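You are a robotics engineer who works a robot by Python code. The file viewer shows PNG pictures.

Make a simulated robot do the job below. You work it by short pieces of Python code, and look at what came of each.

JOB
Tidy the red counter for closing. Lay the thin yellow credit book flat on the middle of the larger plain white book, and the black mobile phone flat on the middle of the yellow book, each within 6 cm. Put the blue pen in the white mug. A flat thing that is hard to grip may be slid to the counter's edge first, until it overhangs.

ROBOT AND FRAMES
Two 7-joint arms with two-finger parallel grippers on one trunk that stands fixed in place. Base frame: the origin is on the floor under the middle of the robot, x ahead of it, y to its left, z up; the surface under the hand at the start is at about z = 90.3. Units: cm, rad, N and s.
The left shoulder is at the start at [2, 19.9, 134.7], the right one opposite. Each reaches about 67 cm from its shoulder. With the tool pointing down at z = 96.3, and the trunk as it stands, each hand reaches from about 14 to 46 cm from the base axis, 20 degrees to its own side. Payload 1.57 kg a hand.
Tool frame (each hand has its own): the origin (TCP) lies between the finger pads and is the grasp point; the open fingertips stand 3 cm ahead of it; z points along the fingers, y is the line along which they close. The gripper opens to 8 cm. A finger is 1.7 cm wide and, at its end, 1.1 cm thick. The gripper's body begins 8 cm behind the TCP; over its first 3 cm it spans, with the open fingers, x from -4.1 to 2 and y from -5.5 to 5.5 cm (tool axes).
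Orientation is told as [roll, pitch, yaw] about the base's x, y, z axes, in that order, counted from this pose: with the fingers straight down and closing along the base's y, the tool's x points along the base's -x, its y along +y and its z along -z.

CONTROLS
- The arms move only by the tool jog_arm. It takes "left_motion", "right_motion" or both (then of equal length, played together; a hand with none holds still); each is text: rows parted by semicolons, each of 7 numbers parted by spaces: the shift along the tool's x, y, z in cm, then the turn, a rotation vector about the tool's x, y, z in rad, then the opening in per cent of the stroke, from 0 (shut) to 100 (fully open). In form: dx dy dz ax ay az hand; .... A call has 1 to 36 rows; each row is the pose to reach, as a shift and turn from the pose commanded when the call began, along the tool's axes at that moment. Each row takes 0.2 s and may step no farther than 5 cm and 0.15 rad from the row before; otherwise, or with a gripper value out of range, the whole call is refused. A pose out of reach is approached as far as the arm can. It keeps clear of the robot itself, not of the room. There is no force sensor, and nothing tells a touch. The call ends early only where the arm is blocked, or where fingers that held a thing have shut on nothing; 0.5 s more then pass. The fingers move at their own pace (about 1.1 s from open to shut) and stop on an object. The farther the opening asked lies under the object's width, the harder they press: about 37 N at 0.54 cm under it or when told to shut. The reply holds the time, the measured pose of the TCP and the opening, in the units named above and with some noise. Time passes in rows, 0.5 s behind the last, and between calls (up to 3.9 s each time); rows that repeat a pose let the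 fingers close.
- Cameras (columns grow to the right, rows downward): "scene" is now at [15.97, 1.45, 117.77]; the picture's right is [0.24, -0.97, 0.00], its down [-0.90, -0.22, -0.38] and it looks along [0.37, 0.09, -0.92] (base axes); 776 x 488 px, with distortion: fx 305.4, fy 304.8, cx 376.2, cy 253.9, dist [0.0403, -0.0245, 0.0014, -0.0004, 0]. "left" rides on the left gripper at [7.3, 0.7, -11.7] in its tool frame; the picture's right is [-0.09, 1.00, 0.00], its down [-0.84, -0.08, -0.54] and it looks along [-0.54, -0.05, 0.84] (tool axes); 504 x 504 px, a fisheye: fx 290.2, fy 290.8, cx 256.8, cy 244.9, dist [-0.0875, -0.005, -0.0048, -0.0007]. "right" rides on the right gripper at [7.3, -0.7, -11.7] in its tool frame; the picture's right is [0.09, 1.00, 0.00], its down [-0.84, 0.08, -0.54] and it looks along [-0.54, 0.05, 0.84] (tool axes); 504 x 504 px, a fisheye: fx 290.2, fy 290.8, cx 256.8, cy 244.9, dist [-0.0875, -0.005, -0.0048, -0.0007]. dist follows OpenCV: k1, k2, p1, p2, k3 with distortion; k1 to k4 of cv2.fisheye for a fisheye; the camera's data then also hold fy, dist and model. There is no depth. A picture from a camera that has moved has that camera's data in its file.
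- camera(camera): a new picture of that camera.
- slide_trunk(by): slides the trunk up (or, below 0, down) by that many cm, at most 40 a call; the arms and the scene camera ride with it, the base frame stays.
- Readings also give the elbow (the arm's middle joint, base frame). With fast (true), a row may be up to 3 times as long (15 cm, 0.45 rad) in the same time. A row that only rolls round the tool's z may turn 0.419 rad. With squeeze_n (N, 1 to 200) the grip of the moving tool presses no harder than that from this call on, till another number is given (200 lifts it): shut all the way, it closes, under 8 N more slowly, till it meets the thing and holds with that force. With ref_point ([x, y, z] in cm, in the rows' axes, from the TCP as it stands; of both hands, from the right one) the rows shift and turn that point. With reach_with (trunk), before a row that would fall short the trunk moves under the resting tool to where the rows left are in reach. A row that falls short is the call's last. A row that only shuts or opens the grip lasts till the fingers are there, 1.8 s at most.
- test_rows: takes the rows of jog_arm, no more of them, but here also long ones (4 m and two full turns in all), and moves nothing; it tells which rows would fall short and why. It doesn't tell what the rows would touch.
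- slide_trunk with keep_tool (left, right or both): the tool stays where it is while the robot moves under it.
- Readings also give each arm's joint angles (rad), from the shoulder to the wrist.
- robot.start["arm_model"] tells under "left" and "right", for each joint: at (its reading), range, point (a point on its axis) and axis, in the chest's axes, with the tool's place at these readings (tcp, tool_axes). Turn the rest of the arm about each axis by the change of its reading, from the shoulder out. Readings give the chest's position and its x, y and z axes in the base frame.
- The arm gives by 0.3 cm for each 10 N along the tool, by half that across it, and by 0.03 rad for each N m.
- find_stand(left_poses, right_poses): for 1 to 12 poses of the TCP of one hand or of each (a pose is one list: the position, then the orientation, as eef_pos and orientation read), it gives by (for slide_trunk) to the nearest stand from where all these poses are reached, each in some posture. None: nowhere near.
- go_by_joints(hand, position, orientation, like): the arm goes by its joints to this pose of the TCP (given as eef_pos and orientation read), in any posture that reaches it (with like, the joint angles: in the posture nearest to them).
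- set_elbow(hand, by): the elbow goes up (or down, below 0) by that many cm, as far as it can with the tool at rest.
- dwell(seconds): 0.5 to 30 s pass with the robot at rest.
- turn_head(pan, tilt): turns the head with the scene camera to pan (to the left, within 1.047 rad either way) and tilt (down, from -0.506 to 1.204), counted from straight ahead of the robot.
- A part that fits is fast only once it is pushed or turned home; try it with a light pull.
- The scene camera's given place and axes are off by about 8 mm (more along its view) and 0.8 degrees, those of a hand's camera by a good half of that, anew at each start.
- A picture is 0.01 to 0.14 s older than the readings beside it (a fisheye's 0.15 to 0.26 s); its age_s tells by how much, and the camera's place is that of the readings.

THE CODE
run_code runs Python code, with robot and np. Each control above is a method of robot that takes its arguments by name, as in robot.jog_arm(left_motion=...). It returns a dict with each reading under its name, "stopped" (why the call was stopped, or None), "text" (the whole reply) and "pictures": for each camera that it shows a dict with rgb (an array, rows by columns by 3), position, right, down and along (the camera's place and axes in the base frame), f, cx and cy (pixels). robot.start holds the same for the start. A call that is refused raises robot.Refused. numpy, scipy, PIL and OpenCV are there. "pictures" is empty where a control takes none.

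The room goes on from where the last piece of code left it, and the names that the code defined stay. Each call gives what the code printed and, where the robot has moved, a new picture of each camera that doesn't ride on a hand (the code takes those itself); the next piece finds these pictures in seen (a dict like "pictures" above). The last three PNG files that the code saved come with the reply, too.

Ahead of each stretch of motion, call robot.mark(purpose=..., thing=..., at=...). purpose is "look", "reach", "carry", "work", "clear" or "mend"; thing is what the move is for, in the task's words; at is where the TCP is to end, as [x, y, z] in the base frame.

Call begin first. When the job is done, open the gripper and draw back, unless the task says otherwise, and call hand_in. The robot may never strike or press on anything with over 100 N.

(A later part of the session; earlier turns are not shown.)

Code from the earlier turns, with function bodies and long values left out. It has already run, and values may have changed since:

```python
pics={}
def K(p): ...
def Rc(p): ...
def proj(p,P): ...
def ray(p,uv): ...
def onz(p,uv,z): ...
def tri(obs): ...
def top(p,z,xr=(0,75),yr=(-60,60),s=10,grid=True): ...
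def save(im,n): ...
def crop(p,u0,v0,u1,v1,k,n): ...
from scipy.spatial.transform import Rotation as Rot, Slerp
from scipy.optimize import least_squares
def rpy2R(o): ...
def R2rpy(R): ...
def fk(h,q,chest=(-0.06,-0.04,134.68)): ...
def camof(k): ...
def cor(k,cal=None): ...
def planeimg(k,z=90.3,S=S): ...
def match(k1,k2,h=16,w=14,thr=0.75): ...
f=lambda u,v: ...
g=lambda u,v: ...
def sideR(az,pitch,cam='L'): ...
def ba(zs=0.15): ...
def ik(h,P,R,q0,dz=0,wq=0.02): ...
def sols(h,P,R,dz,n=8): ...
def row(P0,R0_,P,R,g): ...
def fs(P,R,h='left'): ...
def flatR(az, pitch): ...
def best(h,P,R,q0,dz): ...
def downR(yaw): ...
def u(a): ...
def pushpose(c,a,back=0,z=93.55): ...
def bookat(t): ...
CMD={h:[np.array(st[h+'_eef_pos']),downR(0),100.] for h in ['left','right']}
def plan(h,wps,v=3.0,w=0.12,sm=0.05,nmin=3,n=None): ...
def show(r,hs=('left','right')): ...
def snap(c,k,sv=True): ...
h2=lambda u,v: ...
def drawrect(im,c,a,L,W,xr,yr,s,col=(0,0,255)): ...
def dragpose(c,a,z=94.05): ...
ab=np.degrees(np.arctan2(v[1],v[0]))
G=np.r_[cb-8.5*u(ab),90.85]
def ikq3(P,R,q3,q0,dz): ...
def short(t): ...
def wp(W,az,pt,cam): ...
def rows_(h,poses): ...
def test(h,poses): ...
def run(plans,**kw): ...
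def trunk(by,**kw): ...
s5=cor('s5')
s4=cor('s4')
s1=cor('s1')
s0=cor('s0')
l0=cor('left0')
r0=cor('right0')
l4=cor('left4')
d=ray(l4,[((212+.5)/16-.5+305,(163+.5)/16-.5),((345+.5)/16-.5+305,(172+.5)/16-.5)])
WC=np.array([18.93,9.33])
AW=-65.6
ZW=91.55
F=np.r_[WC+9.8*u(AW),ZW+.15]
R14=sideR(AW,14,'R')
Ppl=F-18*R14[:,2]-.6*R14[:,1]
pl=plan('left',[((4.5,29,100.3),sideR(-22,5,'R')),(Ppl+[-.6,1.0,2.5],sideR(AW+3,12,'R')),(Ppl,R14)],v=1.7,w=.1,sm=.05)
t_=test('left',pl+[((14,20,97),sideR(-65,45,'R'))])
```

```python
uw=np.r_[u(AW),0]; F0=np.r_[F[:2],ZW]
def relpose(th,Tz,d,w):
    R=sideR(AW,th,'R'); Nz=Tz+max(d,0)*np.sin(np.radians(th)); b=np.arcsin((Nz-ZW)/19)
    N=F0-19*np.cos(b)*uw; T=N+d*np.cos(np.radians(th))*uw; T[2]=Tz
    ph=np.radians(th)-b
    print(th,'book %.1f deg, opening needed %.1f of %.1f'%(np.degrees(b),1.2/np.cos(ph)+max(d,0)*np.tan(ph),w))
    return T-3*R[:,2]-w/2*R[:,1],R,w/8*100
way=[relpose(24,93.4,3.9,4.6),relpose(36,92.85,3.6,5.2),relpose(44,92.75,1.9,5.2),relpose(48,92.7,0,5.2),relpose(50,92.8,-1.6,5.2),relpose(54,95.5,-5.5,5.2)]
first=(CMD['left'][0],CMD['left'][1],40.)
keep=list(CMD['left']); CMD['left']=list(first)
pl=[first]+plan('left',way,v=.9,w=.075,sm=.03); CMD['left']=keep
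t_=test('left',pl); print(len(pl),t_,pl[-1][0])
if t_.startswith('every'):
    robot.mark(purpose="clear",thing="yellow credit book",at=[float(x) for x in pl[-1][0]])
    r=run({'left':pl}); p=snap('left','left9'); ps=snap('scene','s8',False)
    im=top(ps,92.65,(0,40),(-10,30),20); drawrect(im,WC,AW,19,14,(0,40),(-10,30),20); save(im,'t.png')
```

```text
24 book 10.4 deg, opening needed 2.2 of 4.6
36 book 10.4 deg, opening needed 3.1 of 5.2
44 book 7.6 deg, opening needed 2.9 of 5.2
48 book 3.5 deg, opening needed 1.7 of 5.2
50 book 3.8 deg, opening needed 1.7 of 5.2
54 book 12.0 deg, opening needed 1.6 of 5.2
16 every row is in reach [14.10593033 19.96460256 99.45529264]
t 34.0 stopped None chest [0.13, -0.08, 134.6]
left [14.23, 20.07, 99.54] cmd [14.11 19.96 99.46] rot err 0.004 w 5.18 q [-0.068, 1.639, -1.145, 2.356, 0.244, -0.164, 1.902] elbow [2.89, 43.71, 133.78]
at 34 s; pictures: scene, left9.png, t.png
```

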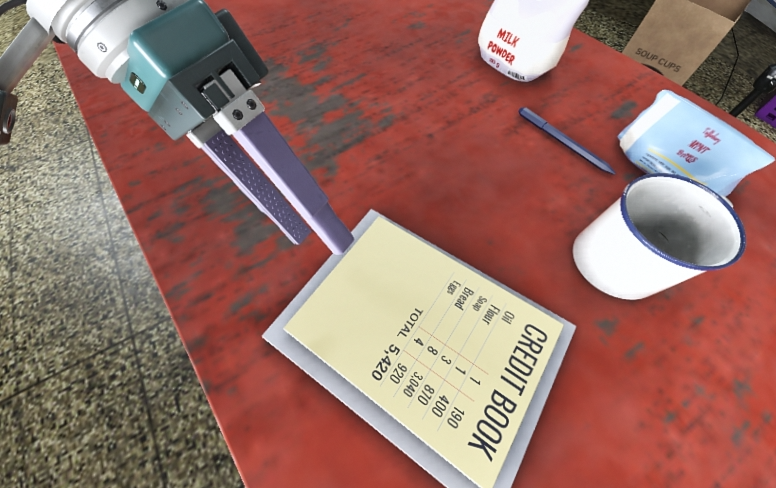

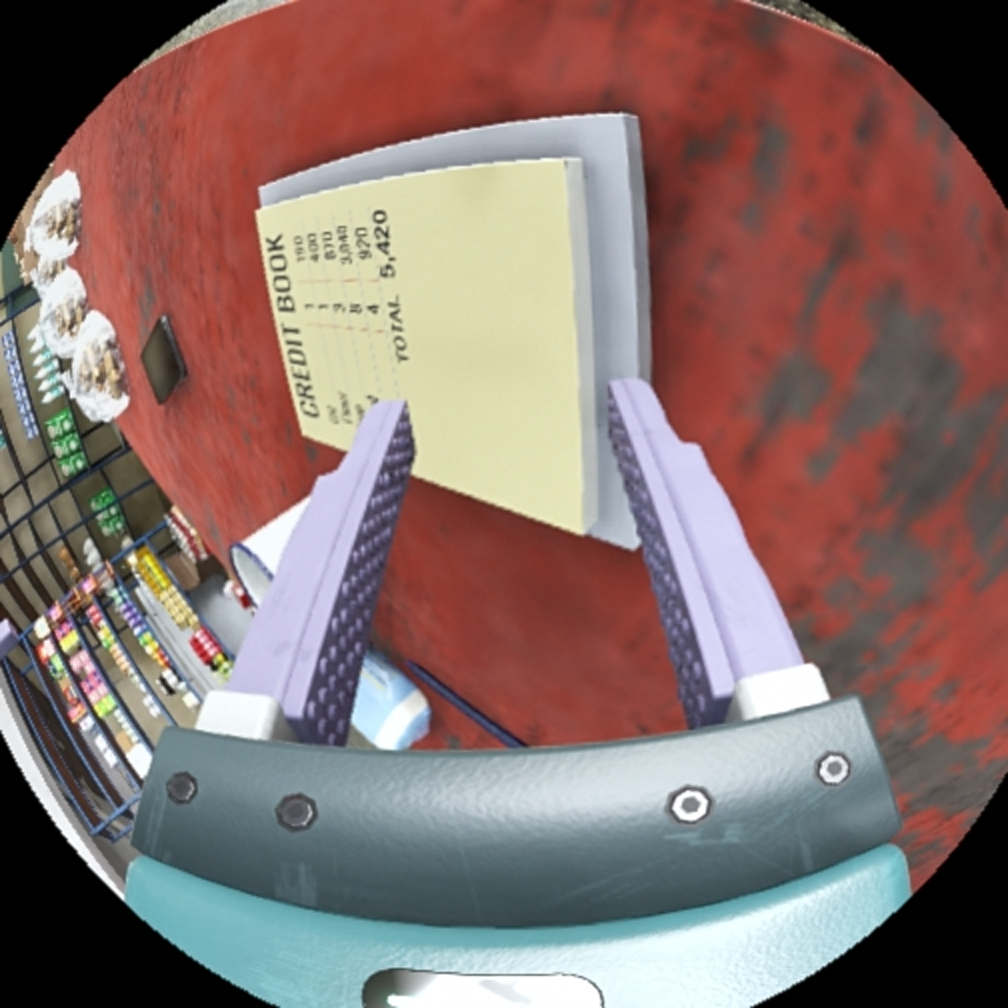

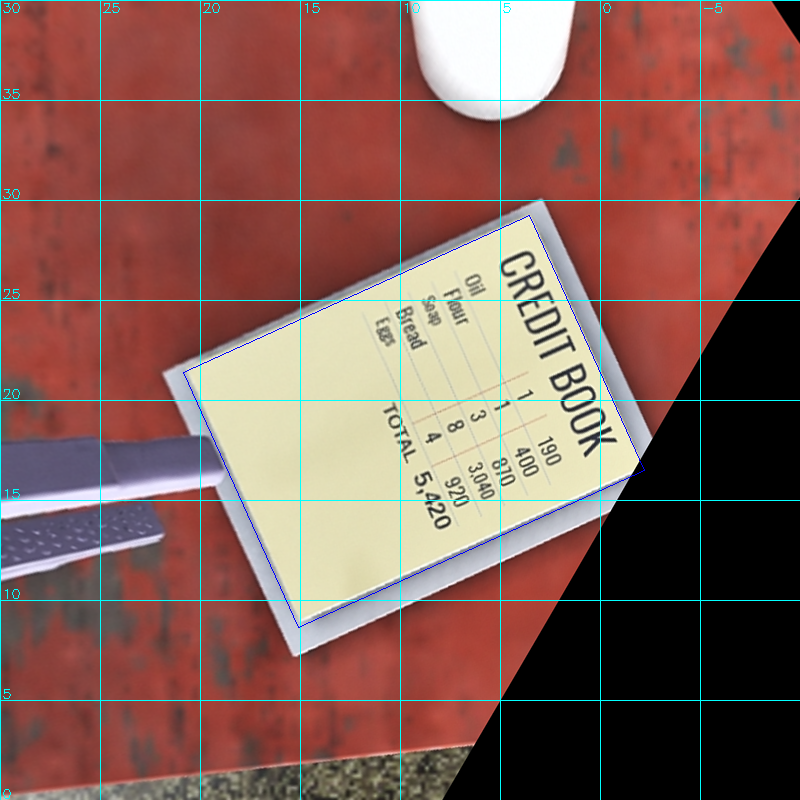

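```python
s0=cor('s0');r0=cor('right0');s5=cor('s5');s4=cor('s4');l0=cor('left0')
a=top(r0,91.1,(30,54),(-39,-15),30);b=top(s0,91.1,(30,54),(-39,-15),30); save(np.hstack([a,b]),'t.png')
a=top(l0,90.8,(40,56),(8,32),30);b=top(s4,90.8,(40,56),(8,32),30); save(np.hstack([a,b]),'t2.png')
def rimpts(k,box):
    im=pics[k]['rgb'].astype(int); m=(im[...,2]>im[...,0]+22)&(im[...,1]<120)&(im[...,2]>im[...,1]+20)
    mm=np.zeros_like(m); mm[box[1]:box[3],box[0]:box[2]]=1; v,u_=np.nonzero(m&mm); return np.c_[u_,v]
obs=[(s0,rimpts('s0',(352,50,455,128))),(s4,rimpts('s4',(587,203,702,290))),(r0,rimpts('right0',(310,158,380,205))),(l0,rimpts('left0',(70,168,122,228)))]
def rr(x): return np.concatenate([(np.linalg.norm(onz(p,uv,x[2])[:,:2]-x[:2],axis=1)-x[3])*10/np.sqrt(len(uv)) for p,uv in obs])
sm_=least_squares(rr,[39.5,5.3,98.3,4.2],loss='soft_l1',f_scale=.1); print('mug rim',sm_.x,[len(o[1]) for o in obs])
for dz in [-8,-4,0,4,8]:
  o=[]
  for yaw in [-45,135]:
    for P in [(19,9.4),(20.3,6.7)]:
        o.append(fs((P[0],P[1],96-dz),downR(yaw-20.6),'right'))
  print(dz,o,short(test('right',[((42,-26.5,93.5-dz),downR(-45))]))[:30],'|',short(test('right',[((40,-24,101-dz),downR(-45)),((26,-6,101-dz),downR(-55)),((19,9.4,99-dz),downR(-65.6)),((19,9.4,96-dz),downR(-65.6))])))
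```

```text
mug rim [40.03079439  5.45192537 97.96618708  4.30631004] [592, 789, 19, 19]
-8 [10.0, 10.0, 10.0, 10.0] OK | row 3, 4 (row 3: the arm would meet the robot's body; short by 16.7 cm and 0.175 rad; the last 
-4 [10.0, 10.0, 10.0, 10.0] OK | row 3, 4 (row 3: the arm would meet the robot's body; short by 9.1 cm and 0.087 rad; the last p
0 [None, 0.0, -10.0, 10.0] OK | row 3, 4 (row 3: the arm would meet the robot's body; short by 9.1 cm and 0.087 rad; the last p
4 [0.0, 0.0, 0.0, 0.0] row 1 (row 1: the arm is stret | OK
8 [0.0, 0.0, -20.0, 0.0] row 1 (row 1: the arm is stret | OK
at 34 s; pictures: scene, t.png, t2.png
```

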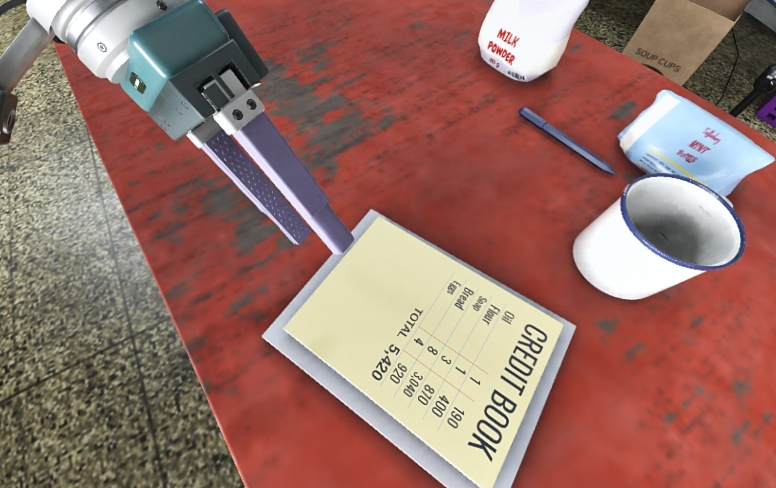

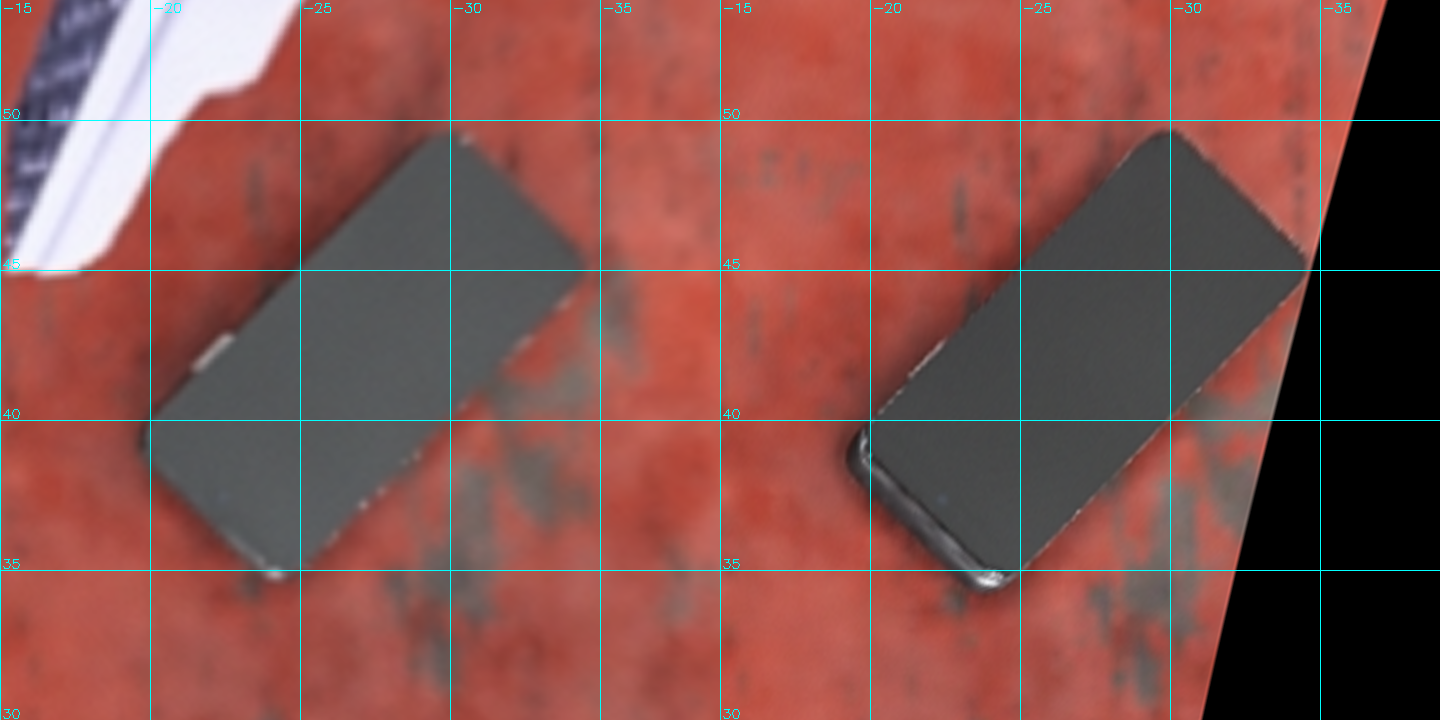

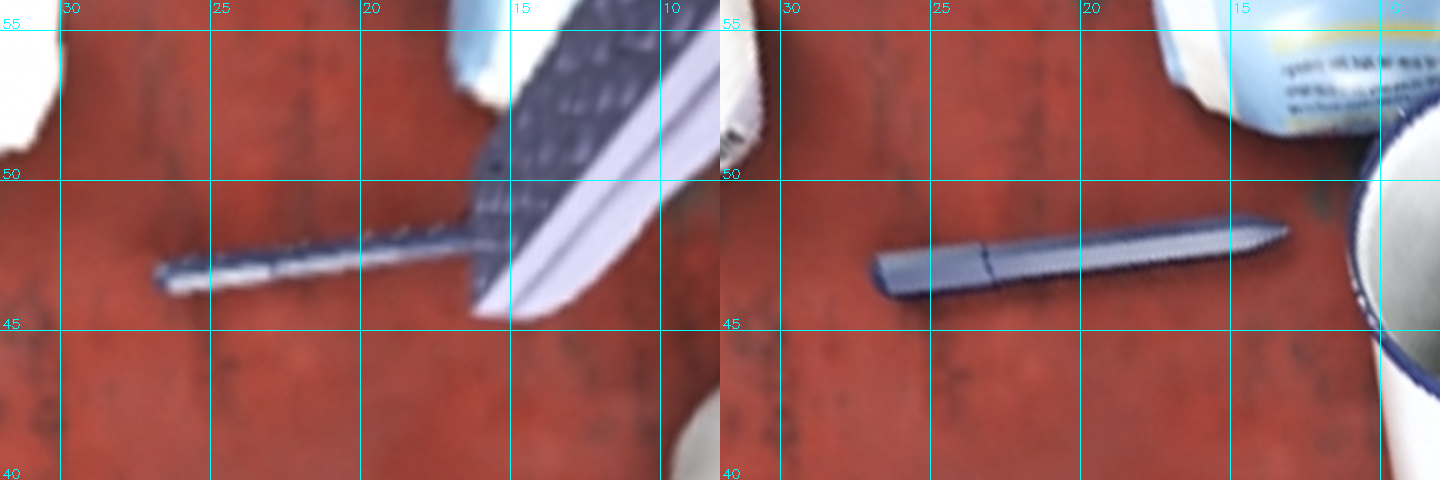

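```python
def lean(R,axis_az,deg): return Rot.from_rotvec(np.r_[u(axis_az),0]*np.radians(deg)).as_matrix()@R
Rpen=lean(downR(96.6),-83.4,3); print(Rpen.round(2))
pl=plan('left',[((47.5,17.55,112),Rpen,40)],v=2.8,w=.12)
t_=test('left',pl+[((47.6,17.55,106.3),Rpen,40)]); print(len(pl),t_)
PH=np.array([42.2,-27.1]);APH=-45.
pr=plan('right',[(np.r_[PH+[-.6,1.2],104],downR(APH)),(np.r_[PH,97.5],downR(APH))],v=3,sm=.08)
t2=test('right',pr+[(np.r_[PH,93.4],downR(APH))]); print(len(pr),t2)
if t_.startswith('every') and t2.startswith('every'):
    robot.mark(purpose="clear",thing="yellow credit book",at=[47.5,17.55,112])
    r=run({'left':pl})
    robot.mark(purpose="reach",thing="black mobile phone",at=[42.2,-27.1,93.5])
    r=run({'right':pr})
    snap('left','left10'); p=snap('right','right1')
    im=top(p,91.1,(30,54),(-39,-15),36); drawrect(im,PH,APH,14.7,7.14,(30,54),(-39,-15),36); save(im,'t.png')
```

```text
[[ 0.11 -0.99  0.05]
 [-0.99 -0.11  0.01]
 [ 0.   -0.05 -1.  ]]
15 every row is in reach
13 every row is in reach
t 37.6 stopped None chest [0.13, -0.08, 134.65]
left [47.49, 17.68, 112.06] cmd [ 47.5   17.55 112.  ] rot err 0.004 w 3.07 q [1.307, 0.243, -0.902, 0.777, 0.923, -1.733, 2.061] elbow [25.37, 23.81, 130.07]
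t 40.7 stopped None chest [-0.0, 0.03, 134.78]
right [42.06, -27.15, 97.46] cmd [ 42.2 -27.1  97.5] rot err 0.004 w 7.98 q [1.126, 0.572, -1.424, 0.859, 1.351, -1.257, 1.075] elbow [21.5, -30.79, 125.79]
at 41 s; pictures: scene, left10.png, right1.png, t.png
```

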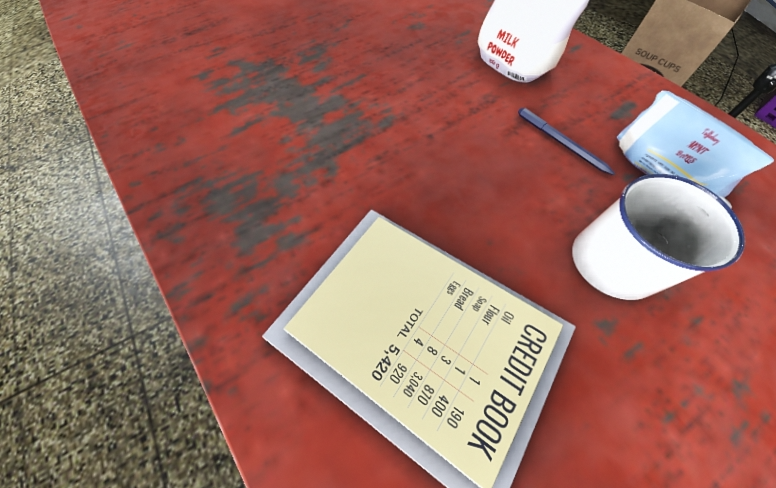

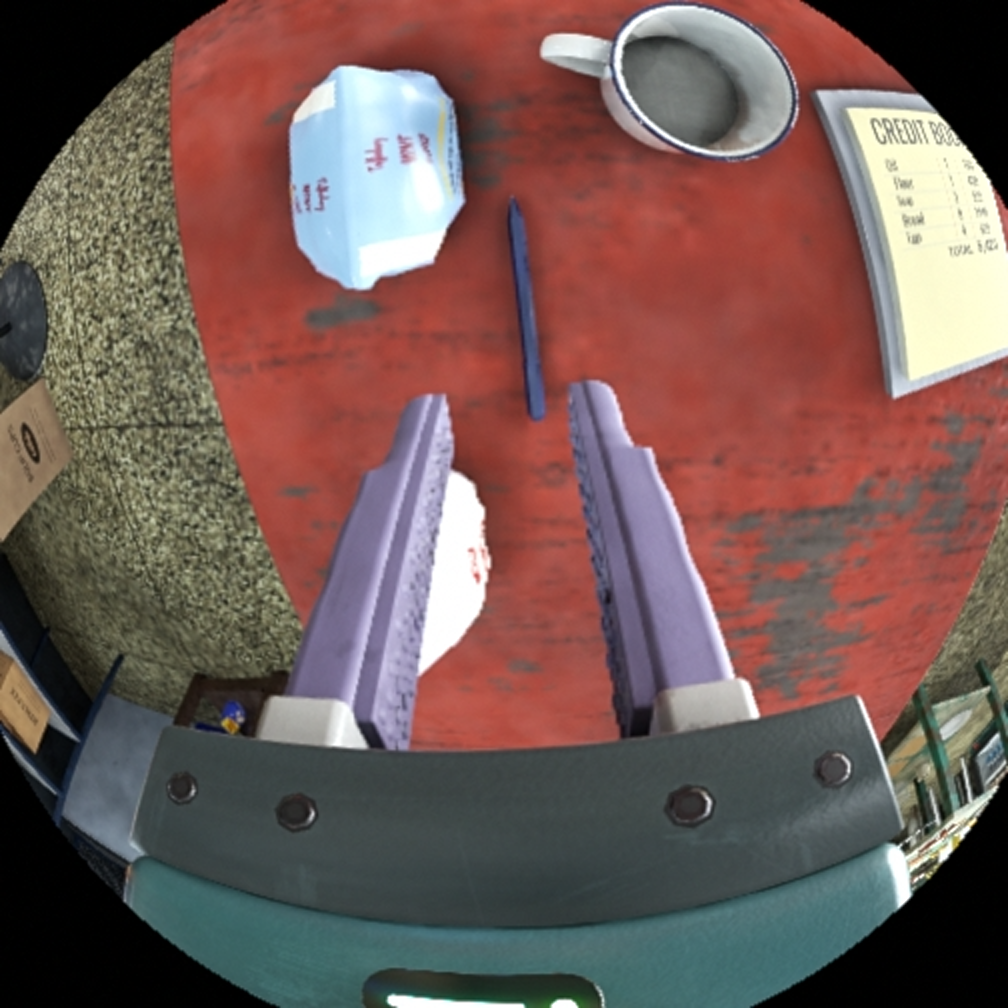

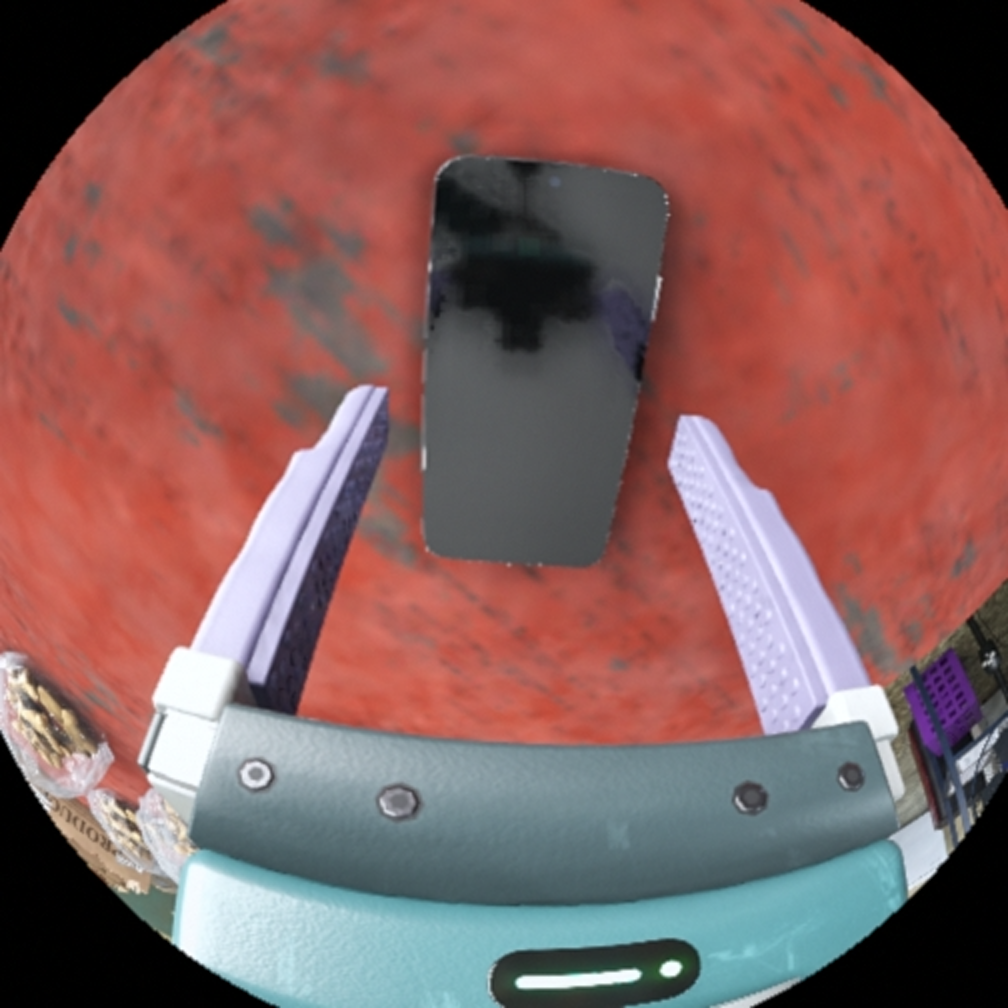

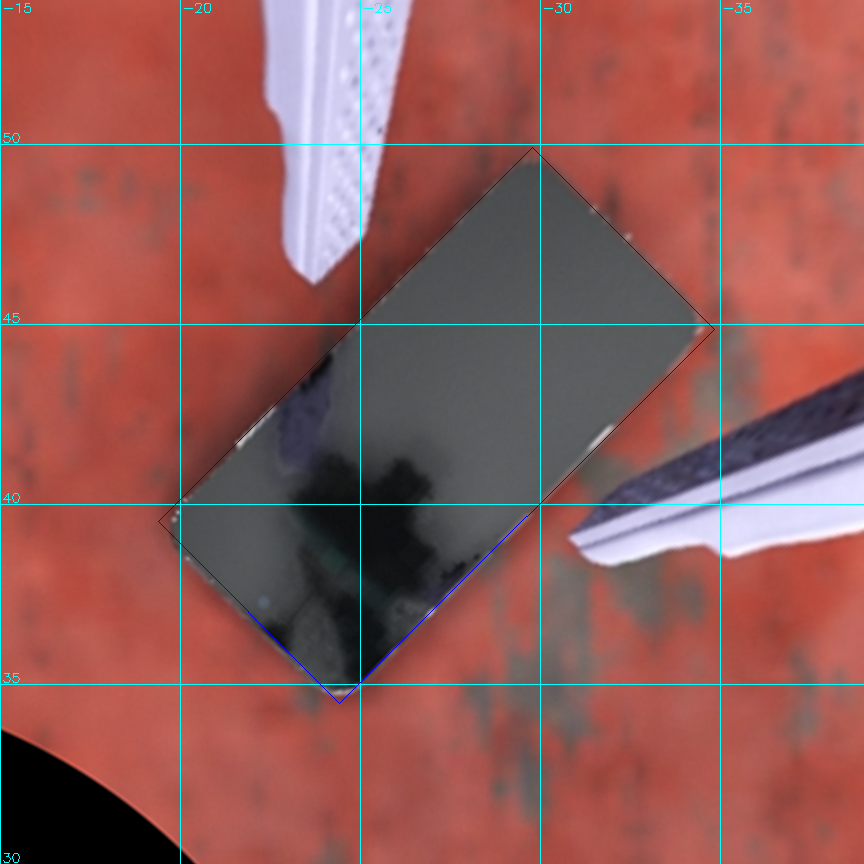

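```python
m=match('right1','right0',h=12,w=6); r1=cor('right1'); r0=cor('right0')
X=np.array([tri([(r1,a),(r0,b)])[0] for a,b in m]); print(len(X),np.median(X[:,2]),np.percentile(X[:,2],[25,75]))
APH=-44.2
Pg=np.array([42.32,-27.08,93.52])
pl=plan('right',[(Pg+[0,0,2.5],downR(APH)),(Pg,downR(APH))],v=1.0)
r=run({'right':pl}); p=snap('right','right2')
```

```text
84 90.275 [90.01 90.37]
t 42.6 stopped None chest [-0.0, 0.03, 134.78]
right [42.32, -27.15, 93.38] cmd [ 42.32 -27.08  93.52] rot err 0.003 w 7.98 q [1.059, 0.415, -1.4, 0.539, 1.361, -1.154, 0.901] elbow [22.19, -27.2, 123.95]
at 43 s; pictures: scene, right2.png
```

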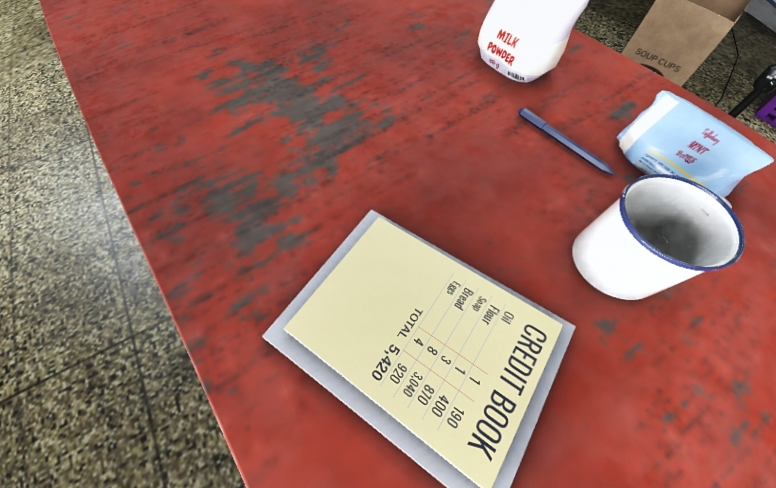

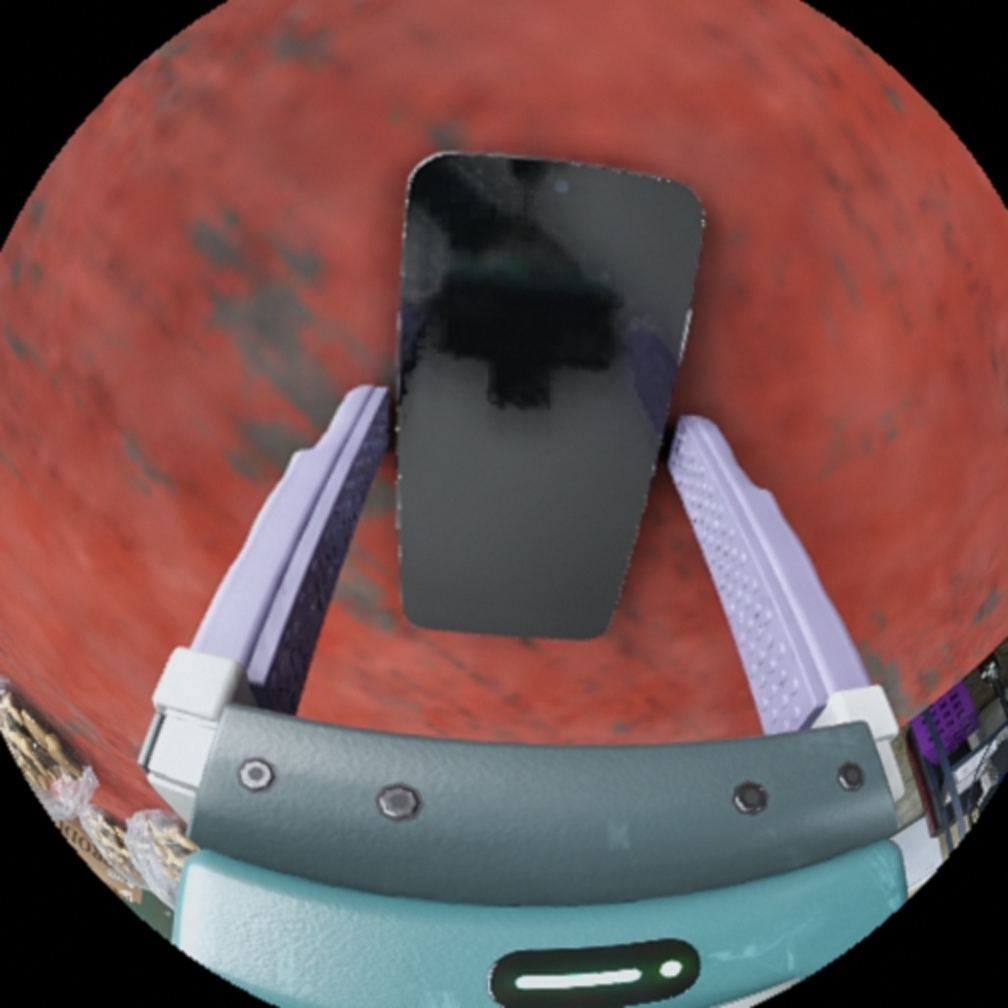

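```python
r=run({'right':[(Pg,downR(APH),0.)]},squeeze_n=28)
if 6.6<r['right_width']<7.5:
    robot.mark(purpose="carry",thing="black mobile phone",at=[19.1,9.4,95.95])
    r=trunk(6)
p=snap('right','right3')
YC=np.array([19.1,9.4])
pl=plan('right',[((27,-11,100),downR(-55)),(np.r_[YC+[.5,-1.2],99.3],downR(AW)),(np.r_[YC,97.2],downR(AW))],v=2.4,sm=.05)
print(len(pl),test('right',pl+[(np.r_[YC,95.95],downR(AW),0),(np.r_[YC,95.95],downR(AW),100),(np.r_[YC,99],downR(AW),100),((30,-15,108),downR(-40),100)]))
```

```text
t 43.6 stopped None chest [-0.0, 0.03, 134.78]
right [42.35, -27.12, 93.4] cmd [ 42.32 -27.08  93.52] rot err 0.003 w 7.26 q [1.061, 0.41, -1.4, 0.534, 1.361, -1.154, 0.899] elbow [22.45, -27.33, 124.12]
t 45.0 stopped None chest [0.0, 0.0, 140.51]
left [47.4, 17.56, 118.03] cmd [ 47.5   17.55 118.  ] rot err 0.004 w 3.07 q [1.321, 0.251, -0.949, 0.775, 0.967, -1.717, 2.072] elbow [25.25, 23.43, 136.38]
right [42.09, -26.98, 99.45] cmd [ 42.32 -27.08  99.52] rot err 0.003 w 7.25 q [1.072, 0.426, -1.442, 0.564, 1.391, -1.148, 0.92] elbow [22.23, -27.28, 129.96]
21 every row is in reach
at 45 s; pictures: scene, right3.png
```

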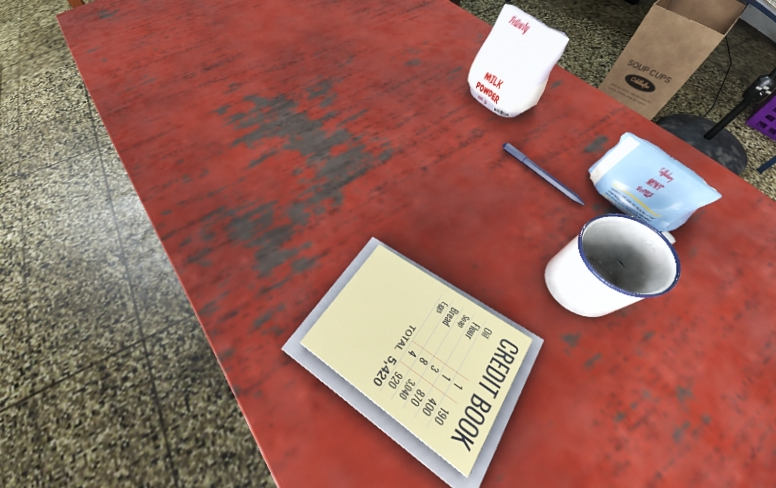

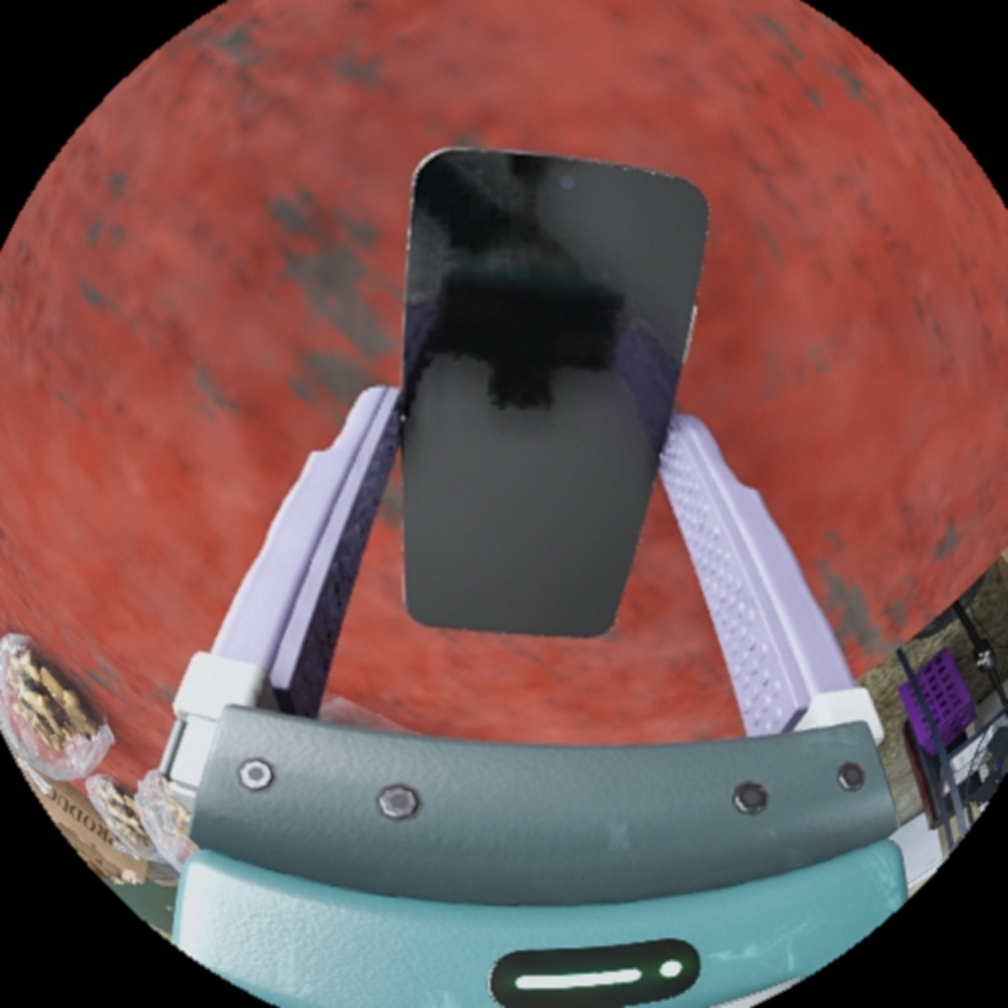

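```python
pics['s9']=seen['scene']
pl=plan('right',[((27,-11,100),downR(-55)),(np.r_[YC+[.5,-1.2],99.3],downR(AW)),(np.r_[YC,96.9],downR(AW))],v=2.4,sm=.04)
pl+=[(np.r_[YC,z],downR(AW),0.) for z in (96.4,96.1,95.93)]
t_=test('right',pl); print(t_)
if t_.startswith('every'):
    r=run({'right':pl}); p=snap('right','right4')
```

```text
every row is in reach
t 49.9 stopped None chest [-0.02, -0.02, 140.63]
right [18.96, 9.26, 95.88] cmd [19.1   9.4  95.93] rot err 0.003 w 7.25 q [0.679, -0.23, -1.653, 1.161, 0.71, -1.381, 2.656] elbow [15.74, -11.8, 122.92]
at 50 s; pictures: scene, right4.png
```

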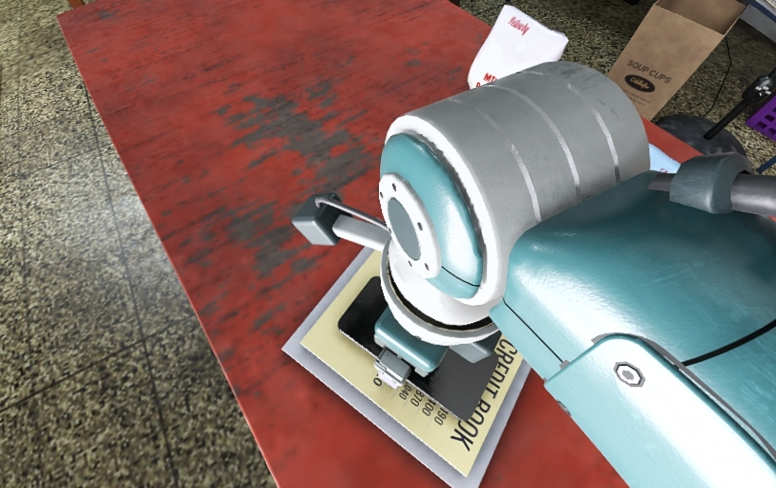

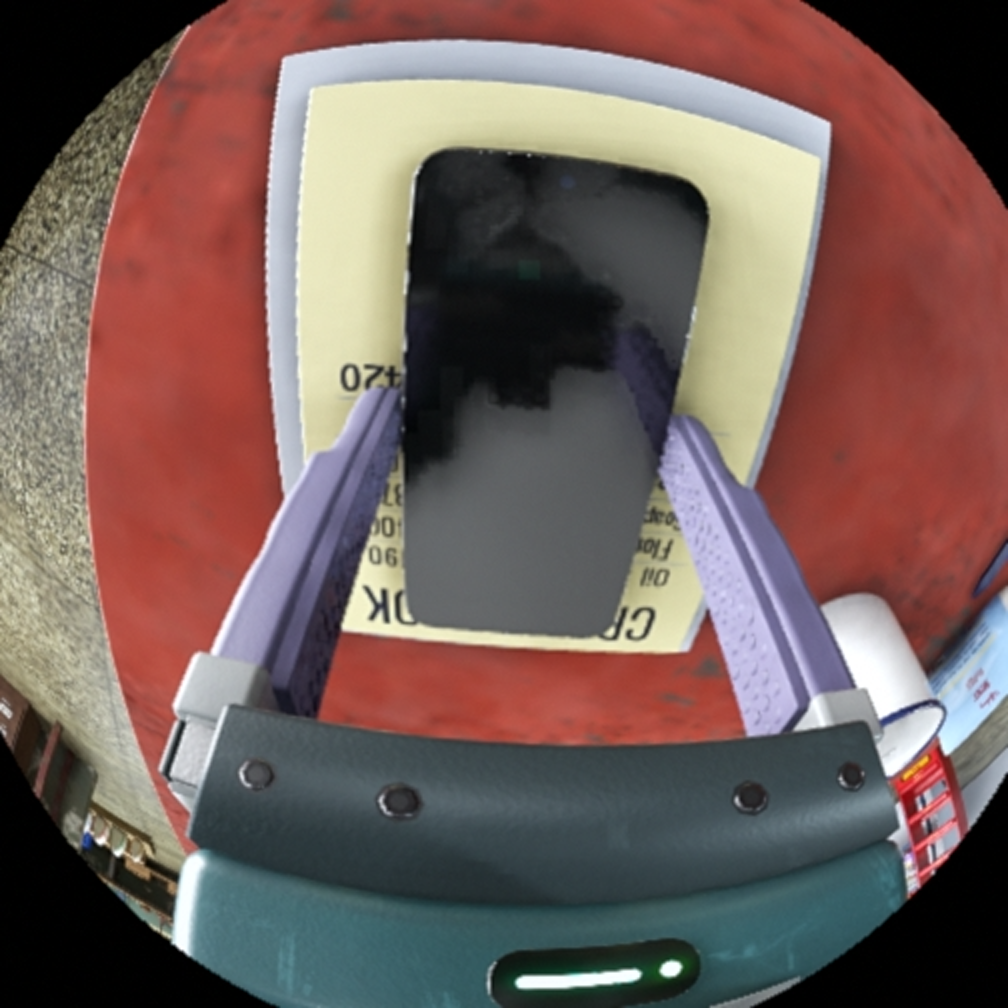

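```python
r4=cor('right4')
for z in (92.5,92.7,92.9):
    Q=onz(r4,[h2(308,87),h2(821,158),h2(684,653)],z); print(z,np.linalg.norm(Q[0]-Q[1]),np.linalg.norm(Q[2]-Q[1]),(Q[0]+Q[2])/2)
P_,R_,_=CMD['right']
head=[(P_,R_,100.),(P_+[0,0,.6],R_,100.),(P_+[0,0,1.7],R_,100.)]
keep=list(CMD['right']); CMD['right']=list(head[-1])
pl=head+plan('right',[(P_+[0,0,3.3],R_),((26,-6,103),downR(-50)),((32,-22,124),downR(-20))],v=3,sm=.035); CMD['right']=keep
t_=test('right',pl); print(len(pl),t_,[p_[0].round(1).tolist() for p_ in pl[:7]])
if t_.startswith('every'):
    robot.mark(purpose="clear",thing="black mobile phone",at=[32,-22,124])
    r=run({'right':pl})
```

```text
92.5 13.947582785609056 18.840644632159144 [19.00799671  9.42963683 92.5       ]
92.7 13.756625129526805 18.582695610214788 [18.95008394  9.5092209  92.7       ]
92.9 13.565667473444556 18.324746588270436 [18.89217117  9.58880497 92.9       ]
20 every row is in reach [[19.1, 9.4, 95.9], [19.1, 9.4, 96.5], [19.1, 9.4, 97.6], [19.3, 9.0, 98.4], [19.9, 7.6, 99.6], [21.1, 5.0, 100.3], [22.2, 2.4, 101.0]]
t 54.8 stopped None chest [-0.01, -0.02, 140.63]
right [31.92, -21.9, 123.96] cmd [ 32. -22. 124.] rot err 0.003 w 8.02 q [1.45, 0.963, -1.239, 1.937, 1.593, -1.813, 1.316] elbow [17.85, -38.03, 139.84]
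at 55 s; pictures: scene
```

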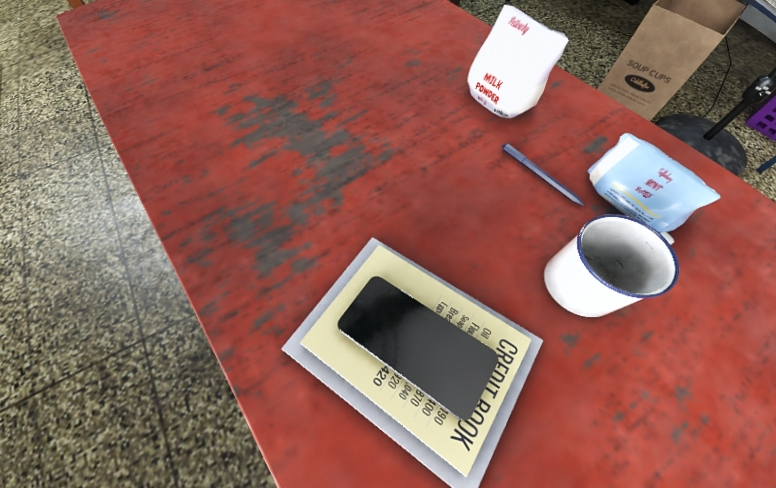

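```python
pics['s10']=seen['scene']
robot.mark(purpose="reach",thing="blue pen",at=[47.7,17.5,93.4])
r=trunk(-18)
p=snap('left','left11'); l10=cor('left10')
a=top(p,90.75,(40,56),(8,32),36);b=top(l10,90.75,(40,56),(8,32),36); save(np.vstack([a,b]),'t2.png')
m=match('left11','left10',h=12,w=6)
X=np.array([tri([(p,a),(l10,b)])[0] for a,b in m]); print(len(X),np.median(X[:,2]),np.percentile(X[:,2],[25,75]))
m=match('left11','left0',h=12,w=6)
X=np.array([tri([(p,a),(cor('left0'),b)])[0] for a,b in m]); print(len(X),np.median(X[:,2]),np.percentile(X[:,2],[25,75]))
```

```text
t 57.4 stopped None chest [-0.03, 0.04, 122.79]
left [47.54, 17.78, 100.16] cmd [ 47.5   17.55 100.  ] rot err 0.002 w 3.07 q [1.316, 0.253, -0.937, 0.782, 0.958, -1.723, 2.073] elbow [25.42, 23.94, 118.32]
right [31.99, -21.94, 106.08] cmd [ 32. -22. 106.] rot err 0.004 w 8.02 q [1.454, 0.963, -1.244, 1.939, 1.593, -1.812, 1.318] elbow [17.85, -38.17, 121.61]
77 90.15 [90.08 90.2 ]
23 90.06 [90.015 90.125]
at 57 s; pictures: scene, left11.png, t2.png
```

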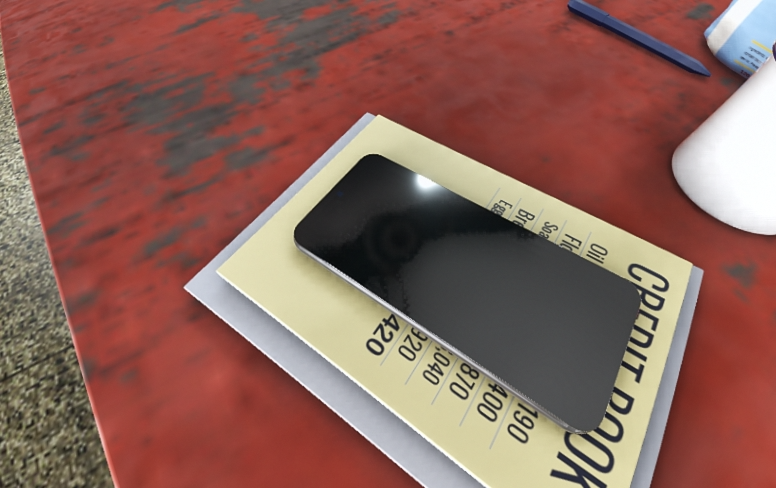

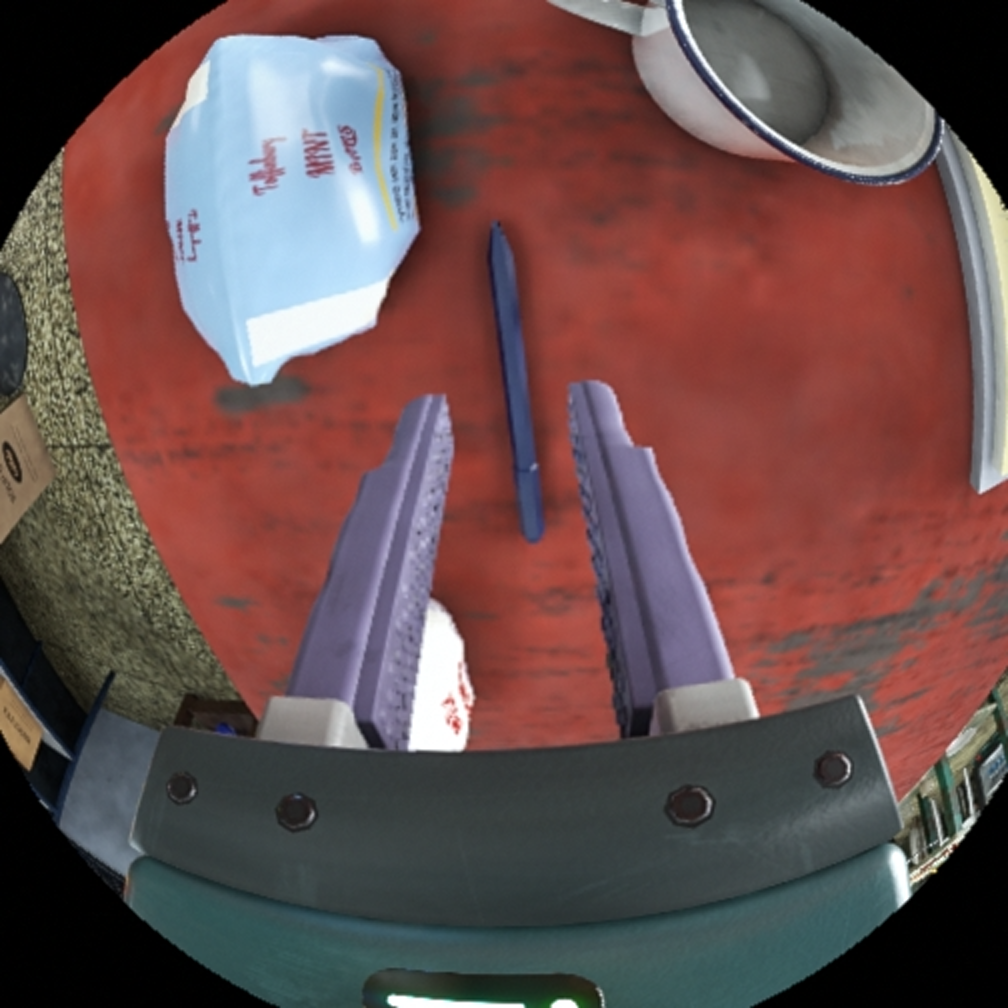

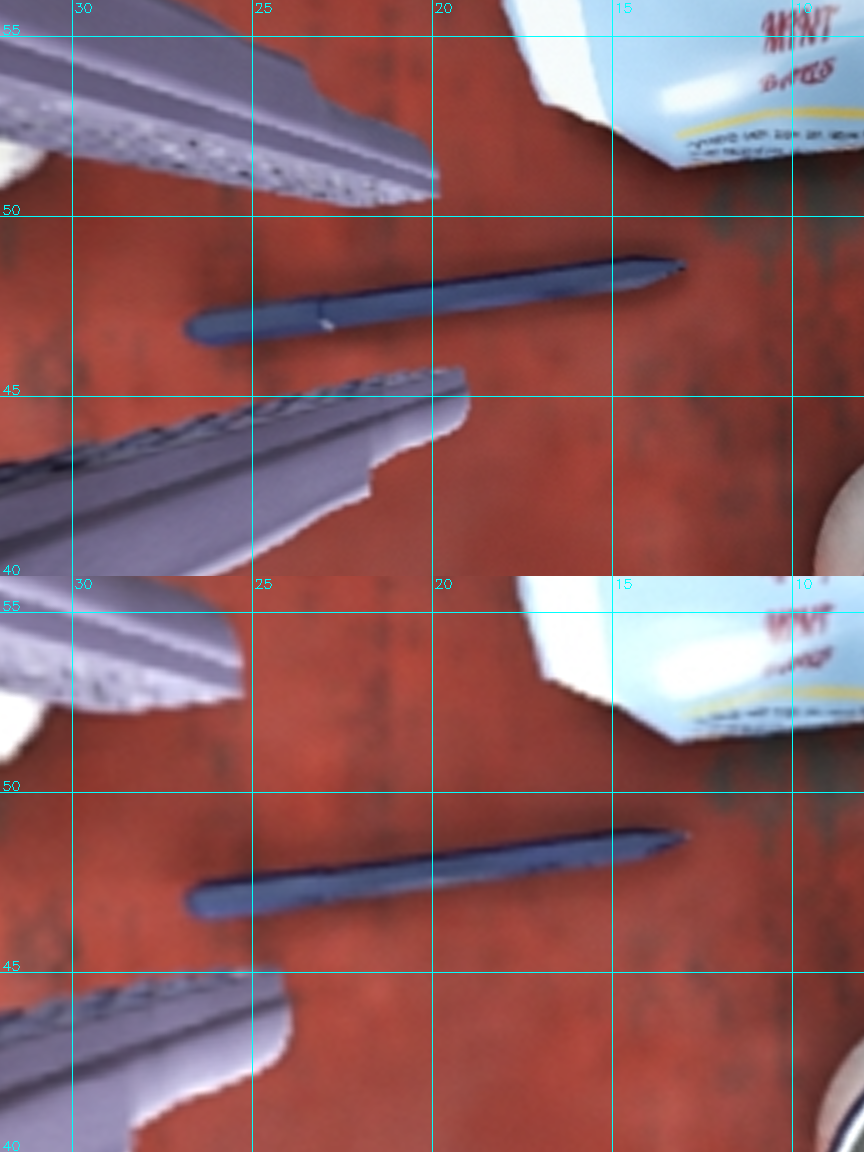

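```python
Rpen=lean(downR(97.3),-82.7,3); Pp=np.array([47.95,16.85,93.37])
MUG=np.array([40.03,5.45])
def upR(az,pitch):   # camera on top, fingers close level
    z=sideR(az,pitch)[:,2]; x=np.r_[u(az)*np.sin(np.radians(pitch)),np.cos(np.radians(pitch))]; return np.c_[x,np.cross(z,x),z]
LP=9.9
def penpose(end,az,pitch):
    R=upR(az,pitch); return np.array(end)+LP*R[:,0]-2.7*R[:,2],R
AZ=-65
for lift in (10,12):
    off=np.array([0,0,lift])
    seq=[(Pp,Rpen)]+[(a-off,b) for a,b in [penpose((43,19,101.5),-75,55),penpose(np.r_[MUG-1.0*u(AZ),101],AZ,22),penpose(np.r_[MUG-1.6*u(AZ),91.3],AZ,22)]]
    print(lift,test('left',seq),[s_[0].round(1) for s_ in seq])
pl=plan('left',[(Pp+[0,0,3],Rpen),(Pp,Rpen)],v=1.3)
r=run({'left':pl}); snap('left','left12')
if abs(r['left_eef_pos'][2]-93.45)<.3:
    r=run({'left':[(Pp,Rpen,0.)]},squeeze_n=18); snap('left','left13')
```

```text
10 every row is in reach [array([48. , 16.8, 93.4]), array([44.7, 12.7, 99.4]), array([ 40.1,   5.3, 101.2]), array([39.9,  5.8, 91.5])]
12 every row is in reach [array([48. , 16.8, 93.4]), array([44.7, 12.7, 97.4]), array([40.1,  5.3, 99.2]), array([39.9,  5.8, 89.5])]
t 59.1 stopped None chest [-0.03, 0.04, 122.78]
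left [47.84, 16.94, 93.54] cmd [47.95 16.85 93.37] rot err 0.005 w 3.07 q [1.239, 0.145, -0.955, 0.541, 0.902, -1.511, 1.995] elbow [25.53, 21.17, 116.45]
t 60.7 stopped None chest [-0.03, 0.04, 122.78]
left [47.86, 16.93, 93.56] cmd [47.95 16.85 93.37] rot err 0.004 w 0.76 q [1.239, 0.145, -0.955, 0.543, 0.902, -1.513, 1.995] elbow [25.53, 21.17, 116.45]
at 61 s; pictures: scene, left12.png, left13.png
```

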